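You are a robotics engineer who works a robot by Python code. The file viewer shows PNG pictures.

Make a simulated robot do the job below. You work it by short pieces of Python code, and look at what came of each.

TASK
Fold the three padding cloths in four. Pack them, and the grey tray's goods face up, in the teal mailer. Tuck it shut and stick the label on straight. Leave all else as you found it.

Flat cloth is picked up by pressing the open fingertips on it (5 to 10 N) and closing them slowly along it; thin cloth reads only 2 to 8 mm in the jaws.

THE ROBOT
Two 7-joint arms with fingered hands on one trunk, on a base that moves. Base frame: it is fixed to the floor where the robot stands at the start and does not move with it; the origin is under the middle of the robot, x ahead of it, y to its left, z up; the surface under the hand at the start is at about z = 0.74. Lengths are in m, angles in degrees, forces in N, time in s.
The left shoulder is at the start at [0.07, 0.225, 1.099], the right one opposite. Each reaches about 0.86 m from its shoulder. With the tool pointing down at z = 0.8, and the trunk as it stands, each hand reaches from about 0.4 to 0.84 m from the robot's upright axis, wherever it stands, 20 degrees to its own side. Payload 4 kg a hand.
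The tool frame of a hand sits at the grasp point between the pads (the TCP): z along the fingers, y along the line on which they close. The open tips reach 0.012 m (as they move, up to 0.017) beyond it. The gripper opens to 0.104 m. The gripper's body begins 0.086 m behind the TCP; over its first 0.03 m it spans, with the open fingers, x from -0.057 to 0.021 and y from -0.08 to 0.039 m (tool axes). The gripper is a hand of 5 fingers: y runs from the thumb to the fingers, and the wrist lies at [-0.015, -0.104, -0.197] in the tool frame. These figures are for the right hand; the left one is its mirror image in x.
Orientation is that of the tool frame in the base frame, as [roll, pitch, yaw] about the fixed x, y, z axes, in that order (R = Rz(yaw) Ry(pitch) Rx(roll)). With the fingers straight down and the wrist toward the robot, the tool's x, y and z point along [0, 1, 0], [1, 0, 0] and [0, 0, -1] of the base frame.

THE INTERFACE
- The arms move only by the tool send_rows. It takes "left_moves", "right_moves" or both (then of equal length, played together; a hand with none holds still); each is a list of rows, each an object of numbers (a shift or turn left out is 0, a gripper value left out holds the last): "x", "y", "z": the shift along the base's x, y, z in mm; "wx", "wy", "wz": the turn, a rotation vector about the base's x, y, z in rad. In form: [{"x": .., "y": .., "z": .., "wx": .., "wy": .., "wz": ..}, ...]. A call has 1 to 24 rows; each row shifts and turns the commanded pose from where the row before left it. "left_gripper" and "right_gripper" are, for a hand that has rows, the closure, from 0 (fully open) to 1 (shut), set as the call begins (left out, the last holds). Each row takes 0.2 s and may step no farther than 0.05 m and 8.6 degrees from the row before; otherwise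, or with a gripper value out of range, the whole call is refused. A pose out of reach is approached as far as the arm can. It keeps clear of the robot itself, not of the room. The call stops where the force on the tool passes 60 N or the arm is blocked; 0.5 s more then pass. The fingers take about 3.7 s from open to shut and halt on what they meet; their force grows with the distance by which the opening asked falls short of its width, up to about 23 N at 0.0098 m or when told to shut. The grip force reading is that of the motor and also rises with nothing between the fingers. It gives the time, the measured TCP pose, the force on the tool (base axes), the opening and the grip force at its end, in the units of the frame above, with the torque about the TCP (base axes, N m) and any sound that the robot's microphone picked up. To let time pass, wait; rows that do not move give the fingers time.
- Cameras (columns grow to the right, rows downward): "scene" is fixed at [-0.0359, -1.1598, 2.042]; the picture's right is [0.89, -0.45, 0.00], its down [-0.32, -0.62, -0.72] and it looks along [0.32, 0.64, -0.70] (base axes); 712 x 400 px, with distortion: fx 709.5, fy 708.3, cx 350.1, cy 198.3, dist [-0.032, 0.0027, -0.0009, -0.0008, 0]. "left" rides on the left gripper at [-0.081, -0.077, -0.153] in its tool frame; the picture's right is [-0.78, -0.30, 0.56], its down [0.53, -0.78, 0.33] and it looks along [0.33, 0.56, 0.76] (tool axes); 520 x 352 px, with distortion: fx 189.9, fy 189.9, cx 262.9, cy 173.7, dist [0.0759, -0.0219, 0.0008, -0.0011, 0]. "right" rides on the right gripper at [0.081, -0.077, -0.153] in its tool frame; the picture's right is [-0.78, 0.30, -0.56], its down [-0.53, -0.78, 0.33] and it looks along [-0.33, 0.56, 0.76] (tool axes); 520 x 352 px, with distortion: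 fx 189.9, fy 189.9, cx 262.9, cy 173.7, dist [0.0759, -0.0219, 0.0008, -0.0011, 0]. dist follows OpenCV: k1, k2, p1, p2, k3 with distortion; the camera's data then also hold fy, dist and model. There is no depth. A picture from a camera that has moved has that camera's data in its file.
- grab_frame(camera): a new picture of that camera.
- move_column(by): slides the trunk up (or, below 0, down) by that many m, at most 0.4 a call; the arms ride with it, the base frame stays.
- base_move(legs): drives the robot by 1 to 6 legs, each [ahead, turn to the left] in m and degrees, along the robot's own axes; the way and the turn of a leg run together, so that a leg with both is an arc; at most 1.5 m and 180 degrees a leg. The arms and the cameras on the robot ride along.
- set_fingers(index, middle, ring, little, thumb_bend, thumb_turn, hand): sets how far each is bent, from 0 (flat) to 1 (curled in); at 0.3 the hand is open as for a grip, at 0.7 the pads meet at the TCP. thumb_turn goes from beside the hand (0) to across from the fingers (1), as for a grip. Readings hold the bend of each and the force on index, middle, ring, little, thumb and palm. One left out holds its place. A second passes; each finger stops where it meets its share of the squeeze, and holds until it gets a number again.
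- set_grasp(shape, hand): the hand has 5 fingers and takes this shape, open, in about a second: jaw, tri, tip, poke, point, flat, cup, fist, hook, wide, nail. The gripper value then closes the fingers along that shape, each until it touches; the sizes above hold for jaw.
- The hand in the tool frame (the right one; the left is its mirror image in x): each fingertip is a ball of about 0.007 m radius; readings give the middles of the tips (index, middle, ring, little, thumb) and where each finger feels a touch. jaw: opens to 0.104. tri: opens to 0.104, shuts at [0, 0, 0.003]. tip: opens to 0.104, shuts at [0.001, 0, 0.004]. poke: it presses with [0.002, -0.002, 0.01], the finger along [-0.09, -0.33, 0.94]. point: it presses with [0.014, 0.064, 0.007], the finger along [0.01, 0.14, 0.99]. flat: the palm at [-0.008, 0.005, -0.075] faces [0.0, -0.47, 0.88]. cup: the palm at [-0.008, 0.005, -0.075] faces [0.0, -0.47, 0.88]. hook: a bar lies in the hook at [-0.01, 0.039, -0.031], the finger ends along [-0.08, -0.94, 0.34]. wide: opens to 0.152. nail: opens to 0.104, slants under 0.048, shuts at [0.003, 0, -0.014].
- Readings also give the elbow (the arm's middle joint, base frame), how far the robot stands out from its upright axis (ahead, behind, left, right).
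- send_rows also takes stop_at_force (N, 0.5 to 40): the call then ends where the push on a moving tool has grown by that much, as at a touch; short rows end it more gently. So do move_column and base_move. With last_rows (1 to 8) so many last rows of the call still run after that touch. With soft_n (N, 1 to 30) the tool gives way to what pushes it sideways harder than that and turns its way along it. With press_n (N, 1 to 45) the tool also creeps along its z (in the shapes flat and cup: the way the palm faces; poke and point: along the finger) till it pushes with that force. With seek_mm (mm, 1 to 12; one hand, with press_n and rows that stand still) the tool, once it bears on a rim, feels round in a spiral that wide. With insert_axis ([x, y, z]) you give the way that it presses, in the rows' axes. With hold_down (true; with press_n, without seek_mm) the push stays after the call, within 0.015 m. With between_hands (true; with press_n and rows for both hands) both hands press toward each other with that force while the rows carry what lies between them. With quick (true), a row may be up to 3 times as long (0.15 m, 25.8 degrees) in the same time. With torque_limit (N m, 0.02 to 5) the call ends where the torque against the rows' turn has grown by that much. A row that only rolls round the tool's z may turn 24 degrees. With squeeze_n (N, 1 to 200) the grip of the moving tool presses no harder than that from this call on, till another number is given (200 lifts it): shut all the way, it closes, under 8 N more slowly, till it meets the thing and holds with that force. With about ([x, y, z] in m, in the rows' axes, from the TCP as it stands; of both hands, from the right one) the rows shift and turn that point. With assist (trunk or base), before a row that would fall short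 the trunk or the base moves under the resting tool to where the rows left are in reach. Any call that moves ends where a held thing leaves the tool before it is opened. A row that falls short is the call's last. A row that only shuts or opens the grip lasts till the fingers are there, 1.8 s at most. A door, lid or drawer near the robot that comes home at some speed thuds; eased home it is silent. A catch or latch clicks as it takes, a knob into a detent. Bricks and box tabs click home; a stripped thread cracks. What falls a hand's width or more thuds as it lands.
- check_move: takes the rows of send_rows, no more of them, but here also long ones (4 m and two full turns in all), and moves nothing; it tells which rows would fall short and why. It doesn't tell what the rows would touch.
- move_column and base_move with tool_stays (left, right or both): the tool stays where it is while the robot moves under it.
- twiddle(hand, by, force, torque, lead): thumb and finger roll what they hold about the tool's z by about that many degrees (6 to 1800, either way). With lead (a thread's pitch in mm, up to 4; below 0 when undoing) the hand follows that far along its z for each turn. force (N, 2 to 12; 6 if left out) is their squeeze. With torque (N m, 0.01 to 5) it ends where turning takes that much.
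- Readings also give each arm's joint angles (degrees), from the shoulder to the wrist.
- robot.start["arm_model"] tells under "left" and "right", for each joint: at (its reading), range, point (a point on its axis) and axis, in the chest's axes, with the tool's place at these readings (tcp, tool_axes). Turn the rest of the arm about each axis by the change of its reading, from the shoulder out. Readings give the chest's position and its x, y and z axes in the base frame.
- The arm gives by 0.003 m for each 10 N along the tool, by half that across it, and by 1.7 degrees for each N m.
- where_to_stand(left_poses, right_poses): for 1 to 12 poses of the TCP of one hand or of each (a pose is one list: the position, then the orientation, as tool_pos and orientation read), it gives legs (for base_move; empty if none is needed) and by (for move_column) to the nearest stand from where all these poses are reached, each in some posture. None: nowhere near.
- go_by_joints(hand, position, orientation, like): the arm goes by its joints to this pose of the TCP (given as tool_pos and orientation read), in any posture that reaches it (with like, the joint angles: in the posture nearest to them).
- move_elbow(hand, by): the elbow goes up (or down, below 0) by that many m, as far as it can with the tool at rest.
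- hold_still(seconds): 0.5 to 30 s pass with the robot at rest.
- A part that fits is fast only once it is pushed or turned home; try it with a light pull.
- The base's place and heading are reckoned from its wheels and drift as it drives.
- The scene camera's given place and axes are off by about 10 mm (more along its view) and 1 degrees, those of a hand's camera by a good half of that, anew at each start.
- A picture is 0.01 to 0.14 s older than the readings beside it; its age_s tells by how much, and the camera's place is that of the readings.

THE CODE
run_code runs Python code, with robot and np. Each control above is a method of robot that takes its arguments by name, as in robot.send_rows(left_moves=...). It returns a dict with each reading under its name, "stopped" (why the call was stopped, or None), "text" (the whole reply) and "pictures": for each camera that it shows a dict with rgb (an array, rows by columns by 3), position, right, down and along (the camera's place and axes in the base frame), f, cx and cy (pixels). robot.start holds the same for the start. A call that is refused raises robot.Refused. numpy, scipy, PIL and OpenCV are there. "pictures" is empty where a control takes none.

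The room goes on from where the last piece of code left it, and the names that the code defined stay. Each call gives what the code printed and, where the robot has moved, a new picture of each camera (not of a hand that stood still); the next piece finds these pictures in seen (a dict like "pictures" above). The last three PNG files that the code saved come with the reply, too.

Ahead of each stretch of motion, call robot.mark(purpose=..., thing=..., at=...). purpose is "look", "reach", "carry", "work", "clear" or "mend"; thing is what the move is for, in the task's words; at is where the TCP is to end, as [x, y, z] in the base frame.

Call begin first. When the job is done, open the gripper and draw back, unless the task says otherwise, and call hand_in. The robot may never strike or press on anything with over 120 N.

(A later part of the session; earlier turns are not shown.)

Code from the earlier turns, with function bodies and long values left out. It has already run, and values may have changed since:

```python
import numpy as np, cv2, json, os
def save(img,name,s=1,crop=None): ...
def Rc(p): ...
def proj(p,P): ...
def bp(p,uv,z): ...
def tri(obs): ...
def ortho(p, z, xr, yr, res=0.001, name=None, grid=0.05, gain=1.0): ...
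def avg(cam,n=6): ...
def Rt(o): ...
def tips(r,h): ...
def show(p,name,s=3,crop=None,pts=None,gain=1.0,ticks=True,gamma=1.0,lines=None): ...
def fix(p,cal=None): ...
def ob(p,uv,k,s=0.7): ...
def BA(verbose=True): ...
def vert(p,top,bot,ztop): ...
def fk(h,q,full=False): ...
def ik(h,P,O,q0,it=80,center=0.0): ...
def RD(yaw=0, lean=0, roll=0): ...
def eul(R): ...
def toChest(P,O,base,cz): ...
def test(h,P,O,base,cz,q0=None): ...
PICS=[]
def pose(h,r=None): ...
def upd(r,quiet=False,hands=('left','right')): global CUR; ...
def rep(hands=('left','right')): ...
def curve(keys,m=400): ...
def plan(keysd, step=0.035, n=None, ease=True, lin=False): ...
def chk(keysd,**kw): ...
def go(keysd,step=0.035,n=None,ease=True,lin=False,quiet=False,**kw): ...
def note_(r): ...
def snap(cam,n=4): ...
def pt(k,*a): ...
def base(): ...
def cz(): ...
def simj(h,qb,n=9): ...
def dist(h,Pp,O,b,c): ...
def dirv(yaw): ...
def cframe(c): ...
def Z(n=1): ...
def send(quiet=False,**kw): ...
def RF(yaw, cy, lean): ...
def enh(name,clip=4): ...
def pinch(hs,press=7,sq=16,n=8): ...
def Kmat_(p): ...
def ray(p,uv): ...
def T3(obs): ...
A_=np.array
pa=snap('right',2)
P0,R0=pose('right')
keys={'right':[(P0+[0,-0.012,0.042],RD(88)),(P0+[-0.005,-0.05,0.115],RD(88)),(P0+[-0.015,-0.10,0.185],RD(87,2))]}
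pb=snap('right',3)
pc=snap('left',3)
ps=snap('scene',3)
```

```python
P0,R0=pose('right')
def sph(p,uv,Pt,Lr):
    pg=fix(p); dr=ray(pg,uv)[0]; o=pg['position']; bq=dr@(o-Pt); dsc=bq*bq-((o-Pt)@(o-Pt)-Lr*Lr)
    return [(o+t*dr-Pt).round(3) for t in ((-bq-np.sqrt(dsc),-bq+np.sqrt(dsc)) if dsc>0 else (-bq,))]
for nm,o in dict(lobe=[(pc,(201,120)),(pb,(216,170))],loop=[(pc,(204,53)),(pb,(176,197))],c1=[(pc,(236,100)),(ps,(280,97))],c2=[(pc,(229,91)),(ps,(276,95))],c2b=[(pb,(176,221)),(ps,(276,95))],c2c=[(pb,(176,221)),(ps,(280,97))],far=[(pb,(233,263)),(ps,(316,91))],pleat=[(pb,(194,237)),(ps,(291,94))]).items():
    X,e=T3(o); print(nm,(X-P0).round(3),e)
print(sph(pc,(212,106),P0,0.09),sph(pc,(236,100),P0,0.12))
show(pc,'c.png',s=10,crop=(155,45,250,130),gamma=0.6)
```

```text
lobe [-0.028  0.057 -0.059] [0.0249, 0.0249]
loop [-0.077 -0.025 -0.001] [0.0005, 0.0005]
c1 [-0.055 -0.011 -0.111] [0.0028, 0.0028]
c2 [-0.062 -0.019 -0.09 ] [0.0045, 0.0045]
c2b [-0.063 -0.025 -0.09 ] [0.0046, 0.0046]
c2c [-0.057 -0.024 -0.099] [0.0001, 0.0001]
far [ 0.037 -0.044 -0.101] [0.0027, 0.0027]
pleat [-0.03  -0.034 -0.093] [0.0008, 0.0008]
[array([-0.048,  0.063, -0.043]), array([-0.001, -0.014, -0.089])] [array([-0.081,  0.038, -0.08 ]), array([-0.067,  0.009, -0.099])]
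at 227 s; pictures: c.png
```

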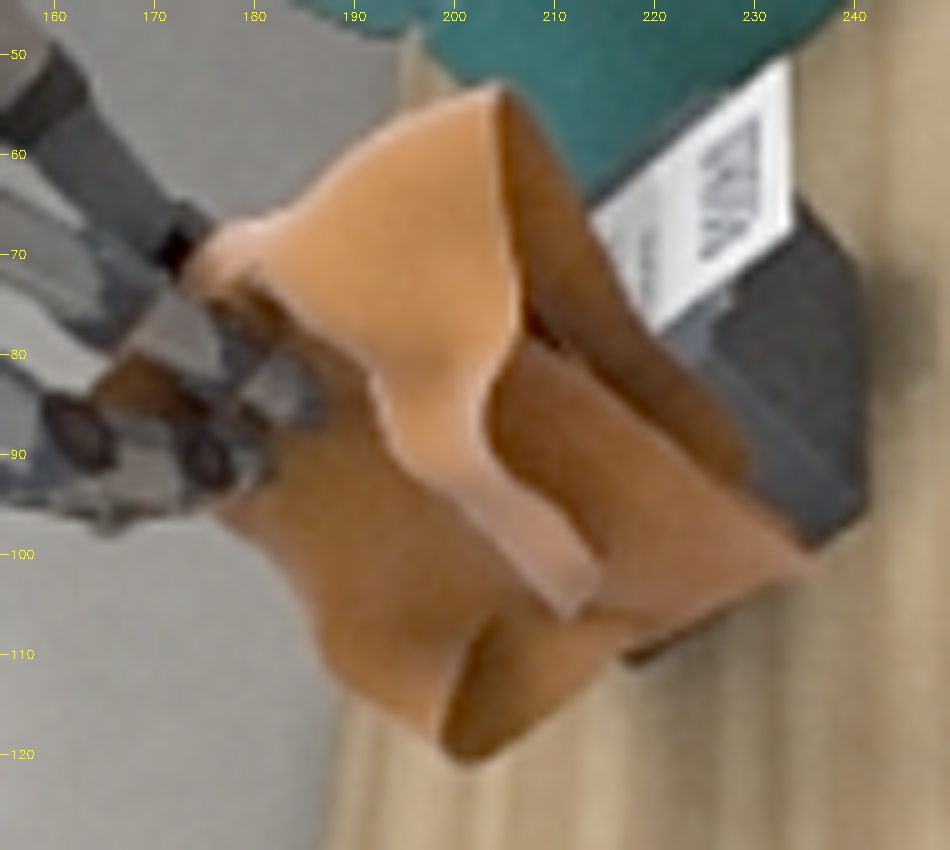

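```python
keys={'right':[(A_([0.512,0.24,1.045]),RD(87,3)),(A_([0.515,-0.05,1.05]),RD(86,6)),(A_([0.522,-0.20,1.03]),RD(85.5,8)),(A_([0.523,-0.245,0.975]),RD(85.5,8))]}
chk(keys,step=0.04)
r=go(keys,step=0.04)
pb=snap('right',3); ps=snap('scene',3)
show(pb,'b.png',s=4,crop=(100,110,340,320),gamma=0.6)
show(ps,'s.png',s=8,crop=(330,170,450,290),gamma=0.7)
```

```text
17 rows: every row is in reach
right fingertips at the last pose, as now bent (base frame): [[0.515, -0.246, 0.972], [0.535, -0.247, 0.971], [0.55, -0.248, 0.974], [0.565, -0.245, 0.986], [0.521, -0.26, 0.974]]
t 230.3 stopped None base [0.0044, 0.2216, 8.5] cz 1.3086 {}
  right [0.5231, -0.2455, 0.9745] [-172.1, -0.1, 175.6] F [0.9, 0.7, -0.6] w 0.0 gf 15.9 ff [0.1, 0.1, 0.1, 0.0, 0.1, 0.0] q [71.3, 77.2, -89.5, 67.9, 123.4, -73.0, -96.4] el [0.238, -0.295, 1.279]
  >> right joints allow a turn about the tool's z of: [60.0, -100.0]
at 231 s; pictures: scene, right, b.png, s.png
```

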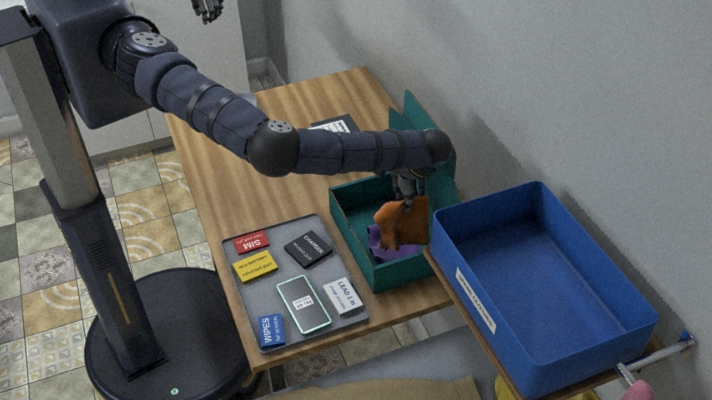

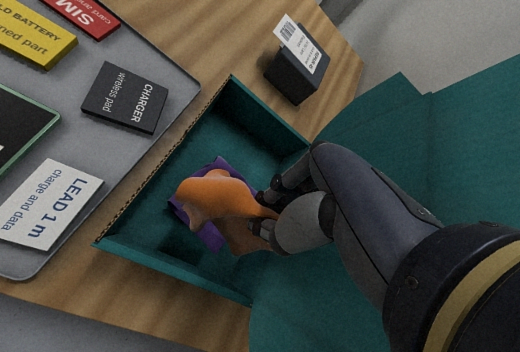

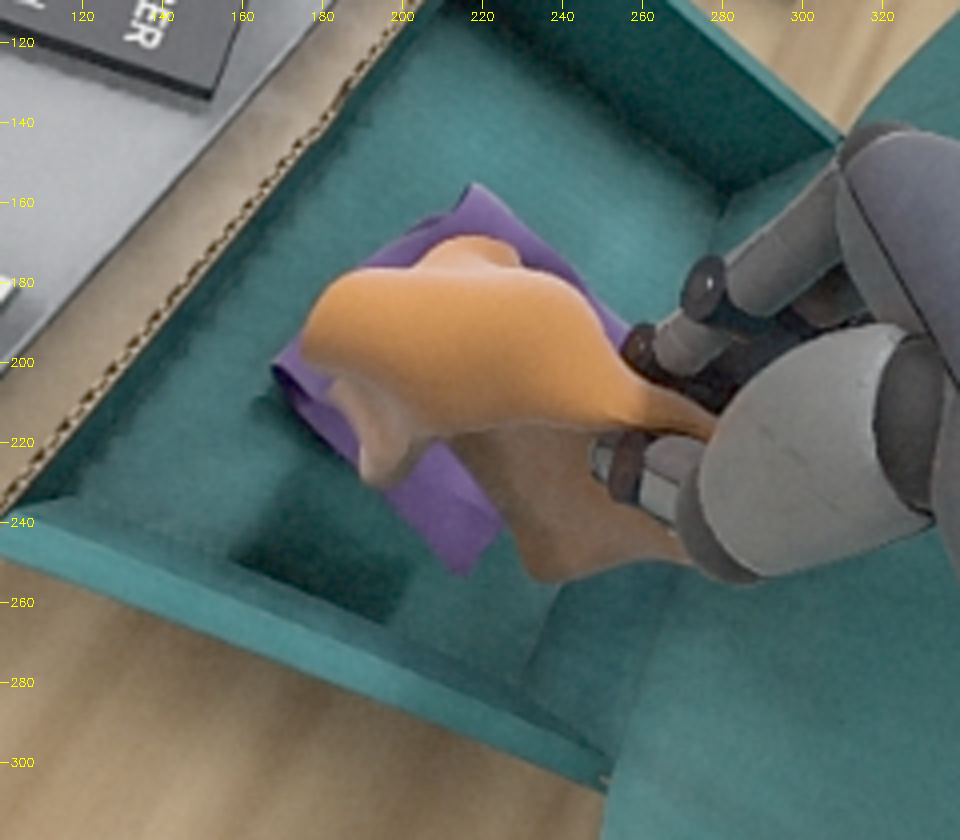

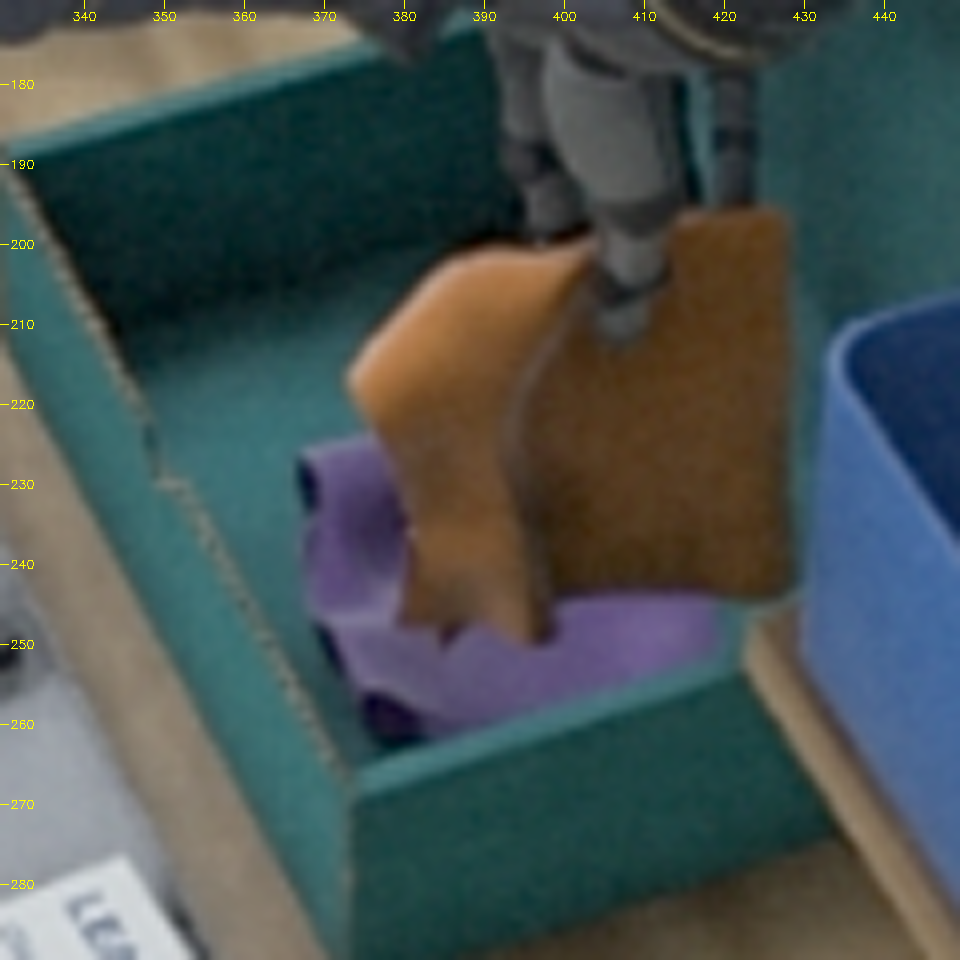

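```python
keys={'right':[(A_([0.524,-0.228,0.948]),RD(85.5,7)),(A_([0.527,-0.19,0.915]),RD(85.5,3)),(A_([0.53,-0.15,0.884]),RD(85.5,-3)),(A_([0.532,-0.121,0.856]),RD(85.5,-7))]}
chk(keys,step=0.02)
r=go(keys,step=0.02)
pb=snap('right',4); ps=snap('scene',5)
show(pb,'b.png',s=3,crop=(60,60,400,350),gamma=0.6)
show(ps,'s.png',s=8,crop=(320,160,450,280),gamma=0.6)
```

```text
10 rows: every row is in reach
right fingertips at the last pose, as now bent (base frame): [[0.524, -0.121, 0.853], [0.544, -0.121, 0.852], [0.559, -0.123, 0.855], [0.574, -0.123, 0.868], [0.53, -0.135, 0.852]]
t 233.4 stopped None base [0.0044, 0.2216, 8.5] cz 1.3081 {}
  right [0.5313, -0.12, 0.8562] [173.4, -0.2, 175.3] F [1.5, 0.4, -0.8] w 0.0 gf 16.4 ff [0.0, 0.1, 0.0, 0.0, 0.0, 0.1] q [57.1, 63.8, -92.6, 62.8, 144.7, -58.0, -109.0] el [0.282, -0.258, 1.219]
  >> right joints allow a turn about the tool's z of: [50.0, -90.0]
at 233 s; pictures: scene, right, b.png, s.png
```

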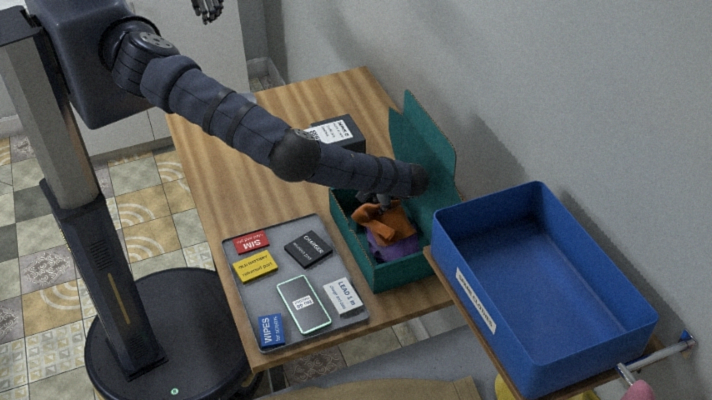

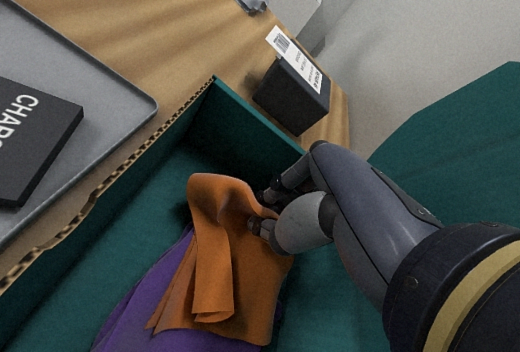

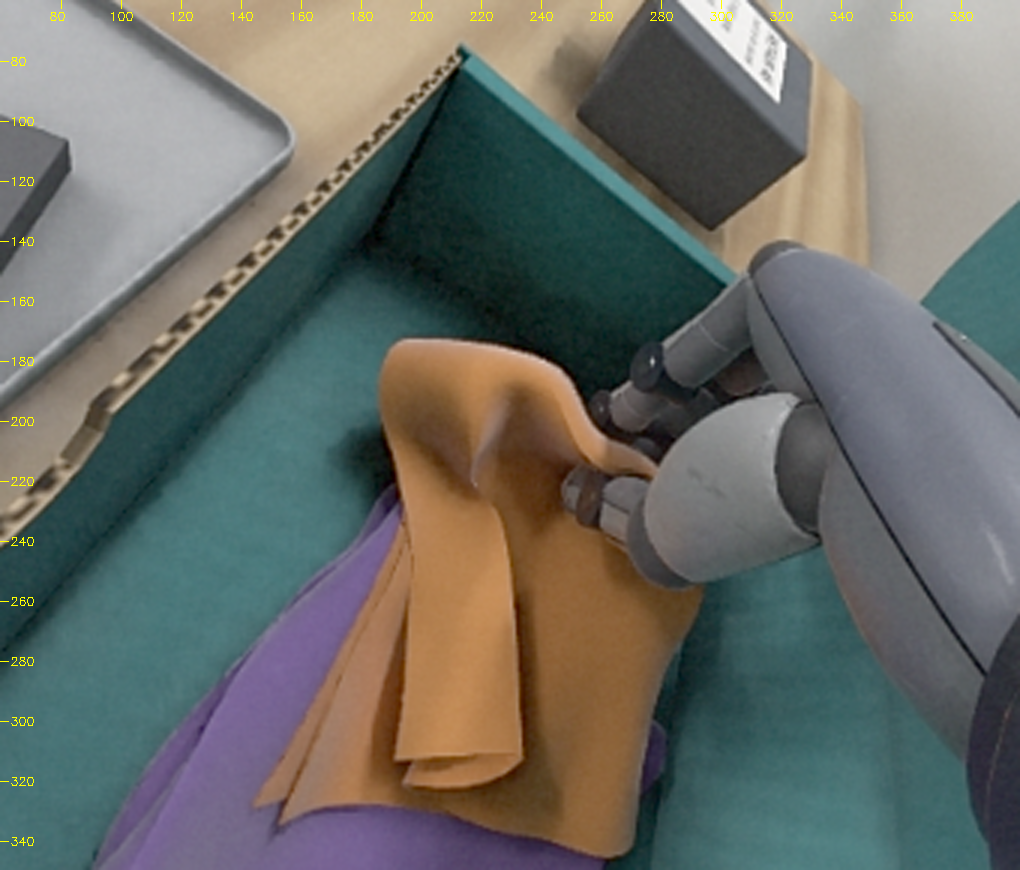

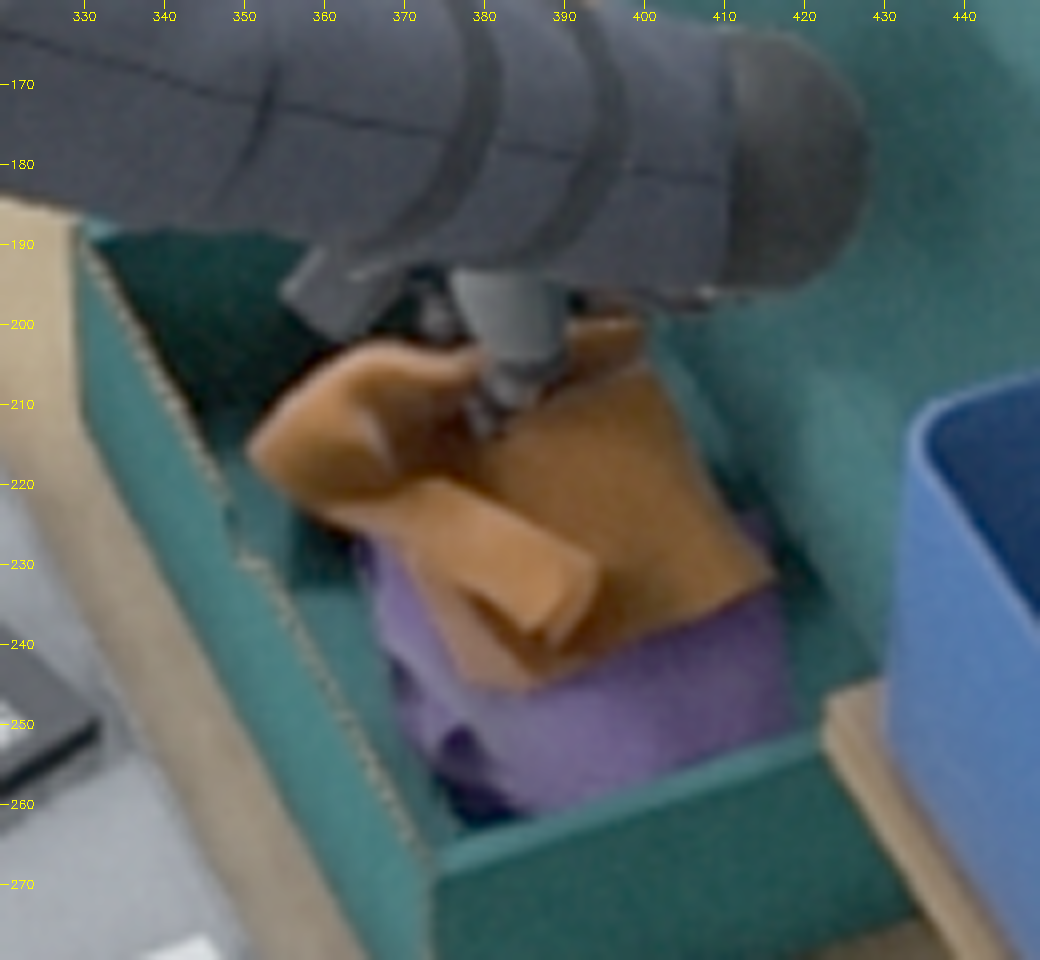

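```python
P0,R0=pose('right')
robot.mark(purpose="clear",thing="orange padding cloth",at=[0.52,-0.125,0.945])
send(True,right_moves=Z(4),right_gripper=0.7)
r=go({'right':[(P0+[0,0,0.035],RD(85.5,-6)),(A_([0.522,-0.122,0.945]),RD(86,0))]},step=0.03)
pb=snap('right',4); ps=snap('scene',5)
show(pb,'b.png',s=5,crop=(120,140,320,340),gamma=0.6)
show(ps,'s.png',s=8,crop=(320,160,450,280),gamma=0.6)
```

```text
t 236.2 stopped None base [0.0044, 0.2216, 8.5] cz 1.3081 {}
  right [0.522, -0.1227, 0.9456] [179.8, 0.1, 175.9] F [0.1, 1.3, -0.8] w 0.031 gf 0.0 ff [0.1, 0.1, 0.0, 0.0, 0.1, 0.1] q [68.5, 74.1, -92.2, 81.2, 128.7, -59.3, -89.4] el [0.251, -0.288, 1.267]
  >> right joints allow a turn about the tool's z of: [40.0, -110.0]
at 236 s; pictures: scene, right, b.png, s.png
```

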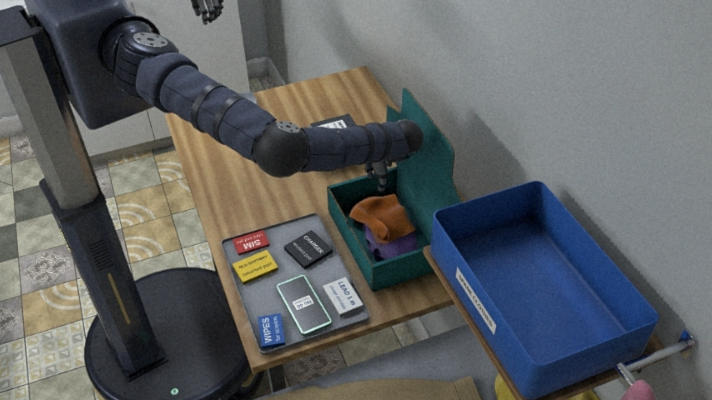

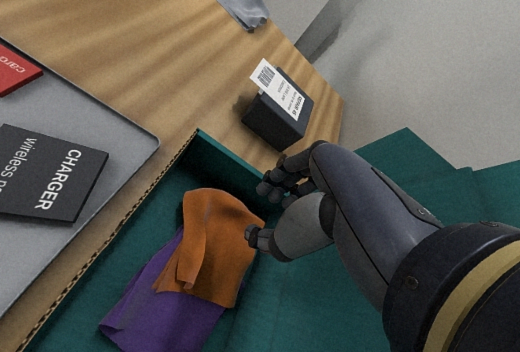

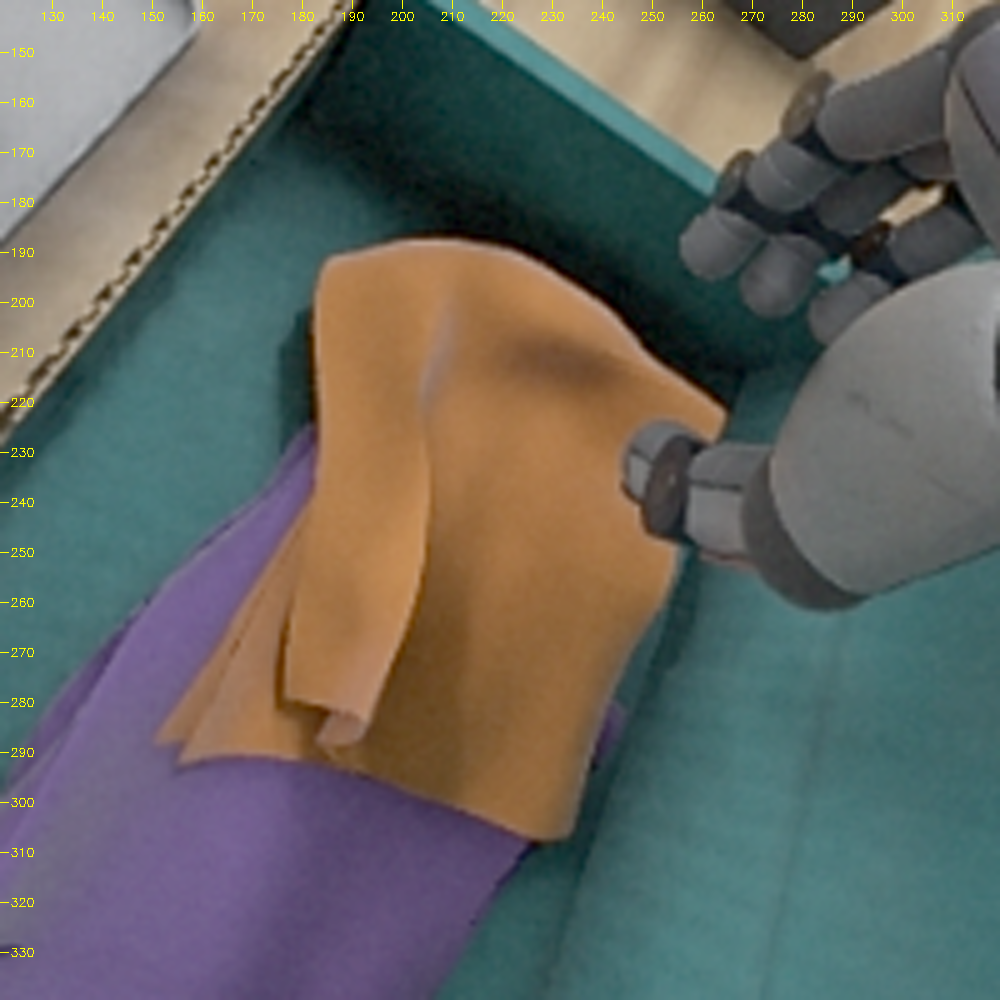

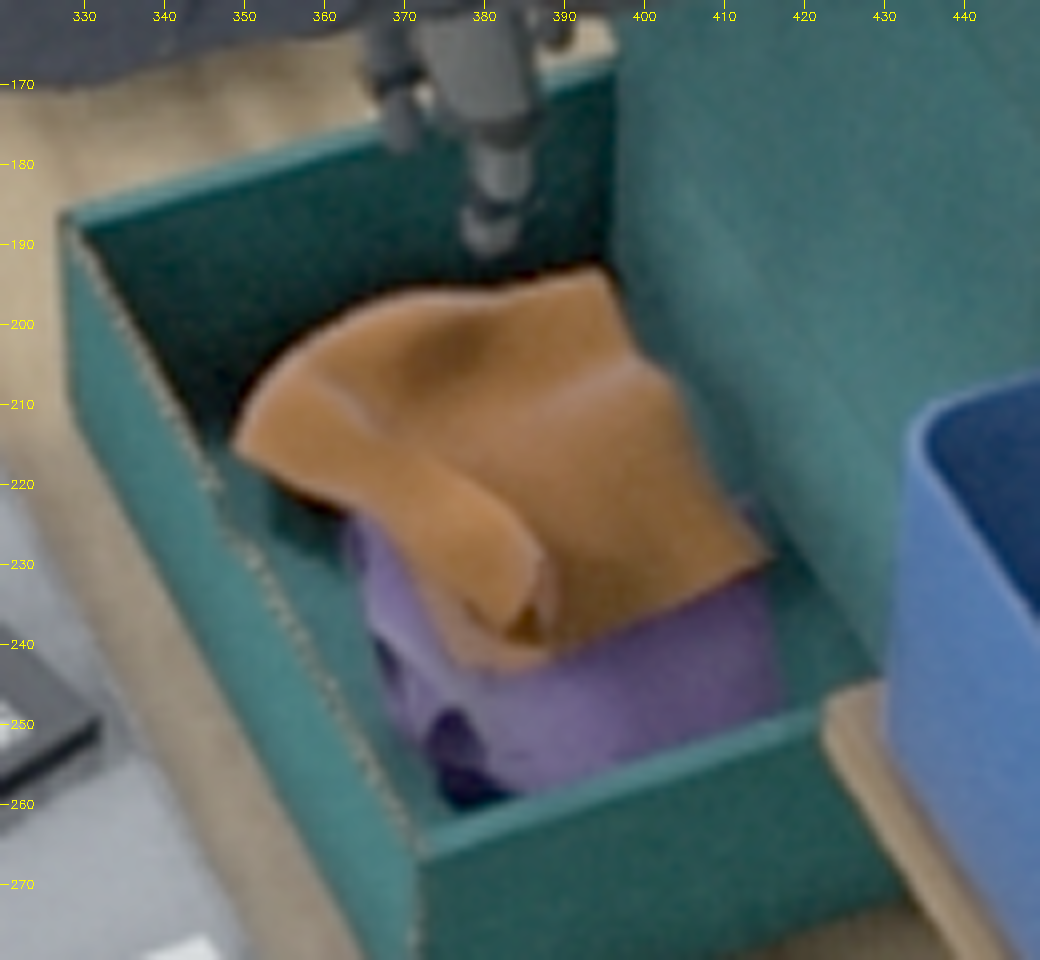

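```python
for nm,o in dict(near_spine=[(pb,(184,192)),(ps,(349,215))],far_spine=[(pb,(264,223)),(ps,(394,193))],pleat=[(pb,(177,279)),(ps,(384,237))],pleat_top=[(pb,(192,284)),(ps,(388,230))],far_free=[(pb,(233,307)),(ps,(416,229))],c_in=[(pb,(156,292)),(ps,(378,243))],pur=[(pb,(99,325)),(ps,(374,249))],boxFL=[(pb,(197,128)),(ps,(327,186.5))]).items():
    print(nm,T3(o))
print(bp(fix(ps),[(327,186.5),(371.5,267),(396,167)],0.903).round(4))
_=ortho(fix(pb),0.86,(0.40,0.63),(-0.33,-0.03),0.0004,'o.png')
```

```text
near_spine (array([ 0.4562, -0.1079,  0.8495]), [0.0007, 0.0007])
far_spine (array([ 0.58  , -0.1005,  0.8584]), [0.0017, 0.0017])
pleat (array([ 0.4992, -0.1984,  0.8378]), [0.0024, 0.0024])
pleat_top (array([ 0.5109, -0.1984,  0.8562]), [0.001, 0.001])
far_free (array([ 0.5794, -0.2091,  0.8356]), [0.0012, 0.0012])
c_in (array([ 0.48  , -0.2127,  0.8427]), [0.0012, 0.0012])
pur (array([ 0.4504, -0.2413,  0.8649]), [0.0026, 0.0026])
boxFL (array([ 0.429 , -0.0509,  0.9056]), [0.0001, 0.0001])
[[ 0.4301 -0.0484  0.903 ]
 [ 0.4091 -0.314   0.903 ]
 [ 0.6063 -0.0628  0.903 ]]
at 236 s; pictures: o.png
```

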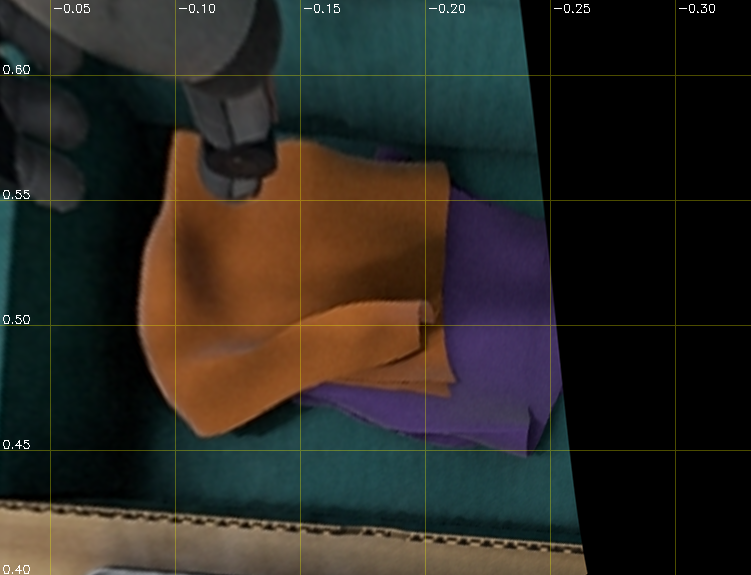

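```python
pc=snap('left',4)
show(pc,'c.png',s=10,crop=(255,85,335,170),gamma=0.8)
pgr=[p for p in PICS if p['cam']=='right' and abs(p['position'][1]-0.27)<0.03 and p['position'][2]>1.1][-1]
print(pgr['id'],pgr['position'])
show(pgr,'b.png',s=7,crop=(70,85,210,200),gamma=0.8)
psg=[p for p in PICS if p['cam']=='scene' and p['id']>pgr['id']][0]
show(psg,'s.png',s=14,crop=(205,85,275,140),gamma=0.8)
```

```text
113 [0.4337 0.2715 1.1698]
at 236 s; pictures: c.png, b.png, s.png
```

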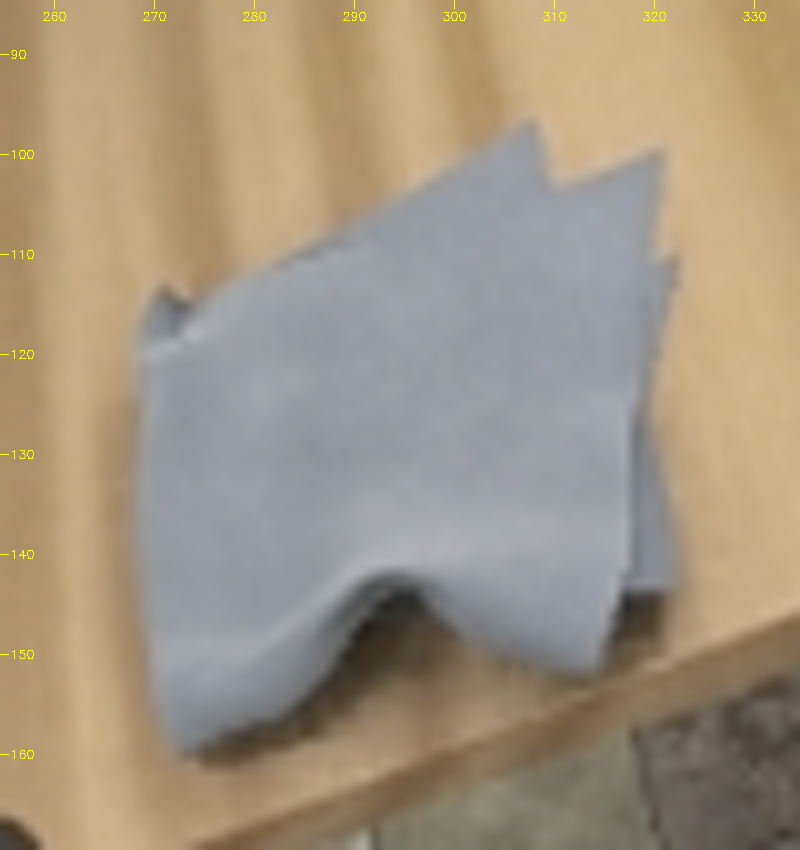

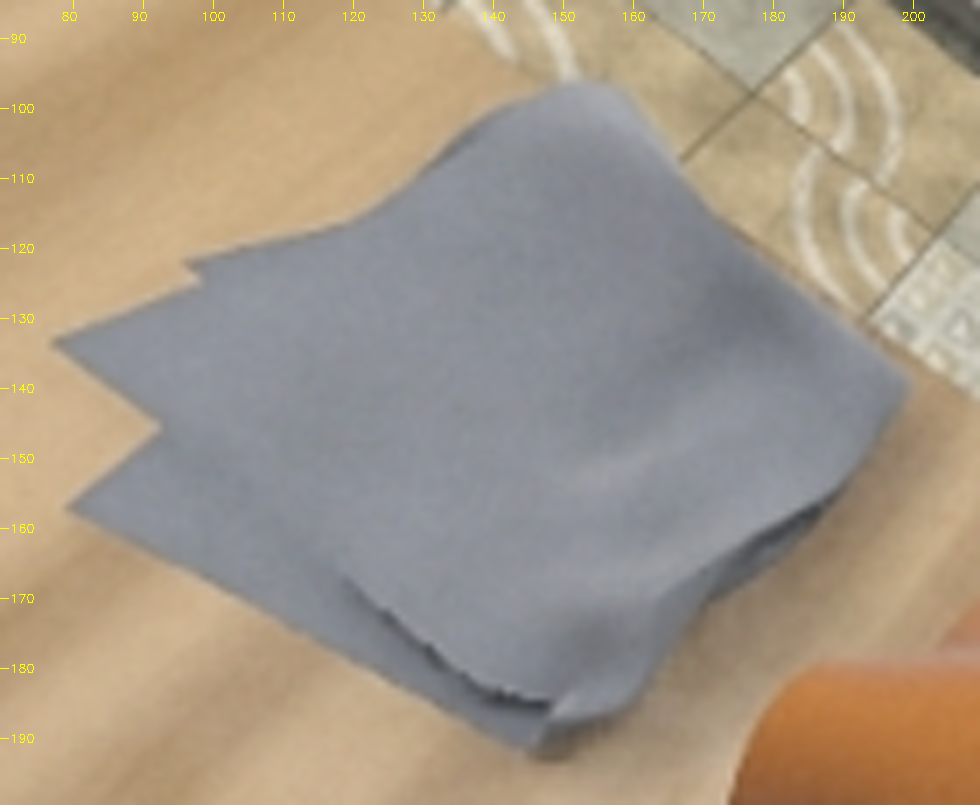

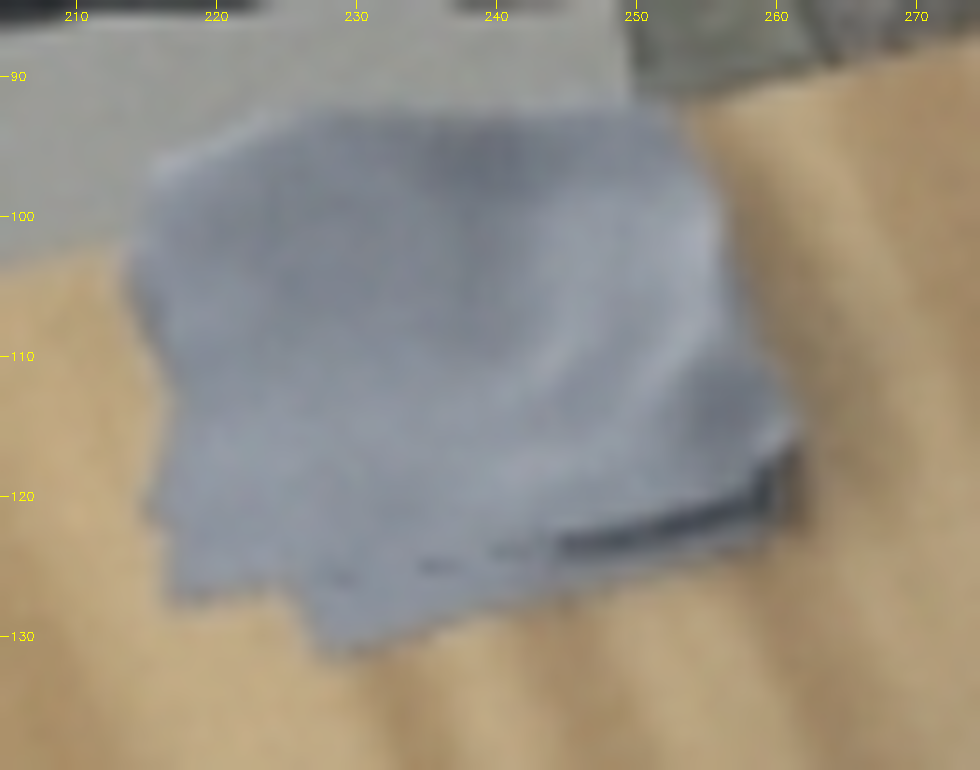

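```python
for nm,o in dict(far=[(pc,(272,157)),(pgr,(199,139)),(psg,(252,92))],near=[(pc,(314,150)),(pgr,(147,98)),(psg,(216,96.5))],mid=[(pc,(294,142)),(pgr,(170,113)),(psg,(234,93))],c1=[(pc,(308,96.5)),(pgr,(79,157)),(psg,(228,132))],c2=[(pc,(321,99.5)),(pgr,(77,133.5))],c3=[(pc,(322.5,110)),(pgr,(96,122))]).items():
    print(nm,T3(o))
print(bp(fix(pc),[(294,144),(280,160),(310,152),(322,143)],0.826).round(3), bp(fix(pc),[(280,165),(320,151)],0.82).round(3))
keys={'right':[(A_([0.49,0.0,0.975]),RD(87,0)),(A_([0.41,0.28,0.96]),RD(88,0)),(A_([0.378,0.455,0.90]),RD(88,0)),(A_([0.376,0.466,0.837]),RD(88,0))]}
chk(keys,step=0.04)
```

```text
far (array([0.4315, 0.48  , 0.8359]), [0.0021, 0.0012, 0.0019])
near (array([0.3321, 0.5051, 0.8335]), [0.0075, 0.0095, 0.0035])
mid (array([0.3725, 0.4819, 0.8511]), [0.0056, 0.0043, 0.0083])
c1 (array([0.3144, 0.3595, 0.8188]), [0.0006, 0.0013, 0.0016])
c2 (array([0.2915, 0.3896, 0.8197]), [0.0003, 0.0003])
c3 (array([0.2967, 0.4189, 0.8204]), [0.0001, 0.0001])
[[0.375 0.469 0.826]
 [0.416 0.49  0.826]
 [0.348 0.505 0.826]
 [0.321 0.498 0.826]] [[0.422 0.498 0.82 ]
 [0.33  0.51  0.82 ]]
19 rows: every row is in reach
right fingertips at the last pose, as now bent (base frame): [[0.371, 0.49, 0.832], [0.388, 0.489, 0.832], [0.404, 0.489, 0.836], [0.419, 0.49, 0.848], [0.375, 0.443, 0.833]]
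at 236 s; pictures: scene
```

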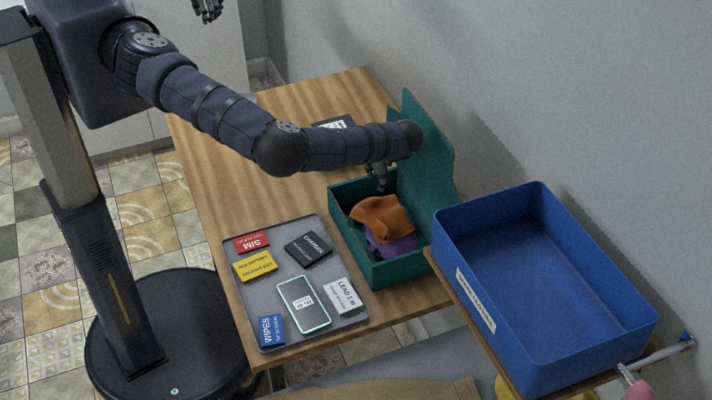

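```python
keys={'right':[(A_([0.49,0.0,0.975]),RD(86,0)),(A_([0.41,0.28,0.96]),RD(83,0)),(A_([0.378,0.458,0.90]),RD(80,0)),(A_([0.376,0.47,0.837]),RD(80,0))]}
robot.mark(purpose="reach",thing="grey padding cloth",at=[0.376,0.47,0.834])
r=go(keys,step=0.04,right_gripper=0.6)
pa=snap('right',2); pc=snap('left',2)
show(pa,'a.png',s=4,crop=(130,130,400,350),gamma=0.7)
show(pc,'c.png',s=7,crop=(230,60,350,180),gamma=0.7)
```

```text
t 240.6 stopped None base [0.0044, 0.2216, 8.5] cz 1.3085 {}
  right [0.3758, 0.4708, 0.8359] [179.9, 0.0, 170.4] F [-0.1, -0.9, -0.6] w 0.0394 gf 0.0 ff [0.1, 0.0, 0.0, 0.0, 0.0, 0.0] q [58.7, -0.9, -102.9, 77.1, 47.0, -37.5, 22.3] el [0.378, 0.071, 1.133]
  >> right joints allow a turn about the tool's z of: [60.0, -10.0]
at 241 s; pictures: scene, right, a.png, c.png
```

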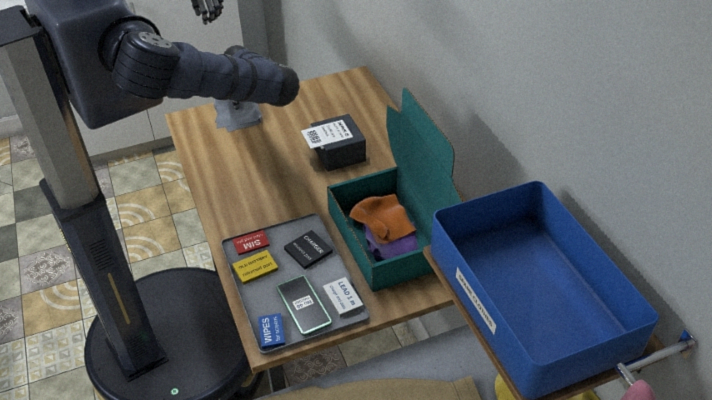

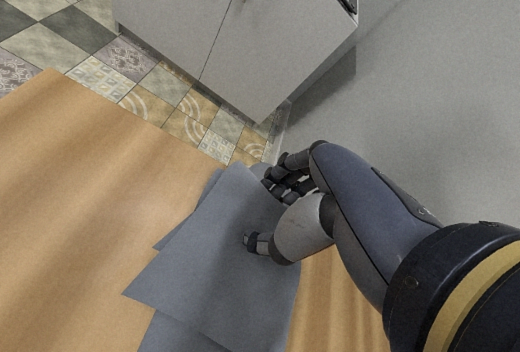

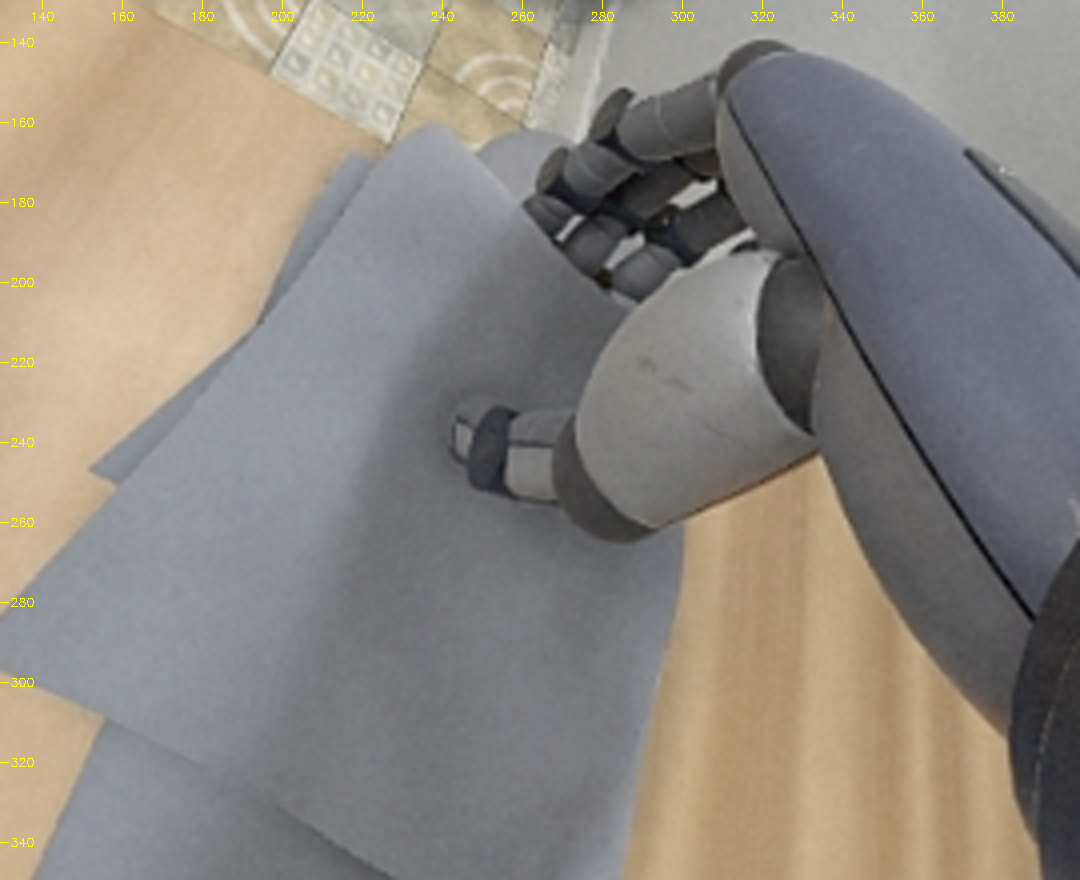

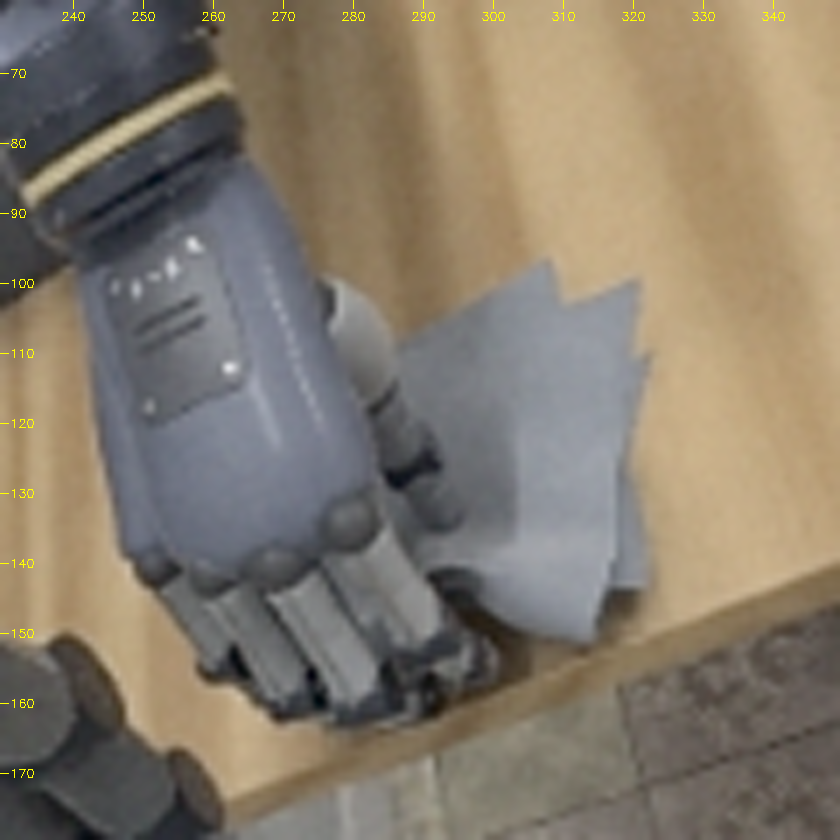

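```python
pinch(['right'],press=7,sq=16,n=8)
P0,R0=pose('right')
keys={'right':[(P0+[0,-0.012,0.042],RD(80)),(P0+[0.0,-0.05,0.115],RD(81)),(P0+[0.02,-0.11,0.185],RD(83,2))]}
robot.mark(purpose="carry",thing="grey padding cloth",at=[0.525,-0.16,0.87])
r=go(keys,step=0.028)
pb=snap('right',3); pc=snap('left',3); ps=snap('scene',3)
show(pb,'b.png',s=6,crop=(150,150,330,300),gamma=0.7)
show(pc,'c.png',s=6,crop=(170,0,350,160),gamma=0.7)
show(ps,'s.png',s=8,crop=(190,10,310,130),gamma=0.7)
```

```text
t 245.7 stopped None base [0.0044, 0.2216, 8.5] cz 1.3085 {}
  right [0.3768, 0.472, 0.8325] [179.9, 0.1, 170.4] F [1.5, 0.1, 5.3] w 0.0 gf 16.1 ff [0.1, 0.0, 0.1, 0.0, 0.0, 0.1] q [58.3, -1.3, -102.9, 76.0, 47.1, -37.1, 21.8] el [0.376, 0.073, 1.132]
  >> left_mean force: [1.56, 0.7, -0.13] | right_mean force: [1.25, -0.32, 7.33] | right joints allow a turn about the tool's z of: [60.0, -10.0]
right [[0.0099, -0.0013, 0.0026], [-0.011, 0.0, 0.0035], [-0.0284, -0.0014, 0.0003], [-0.0434, 0.0018, -0.0113], [0.0013, -0.0146, 0.0018]]
t 248.0 stopped None base [0.0044, 0.2216, 8.5] cz 1.3084 {}
  right [0.396, 0.3611, 1.0146] [-178.1, -0.2, 172.7] F [0.6, 0.7, -1.2] w 0.0 gf 15.9 ff [0.1, 0.0, 0.0, 0.0, 0.0, 0.0] q [77.6, 20.8, -93.8, 110.0, 65.3, -52.8, 19.7] el [0.424, -0.047, 1.24]
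  >> right joints allow a turn about the tool's z of: [150.0, -180.0]
at 248 s; pictures: scene, right, b.png, c.png, s.png
```

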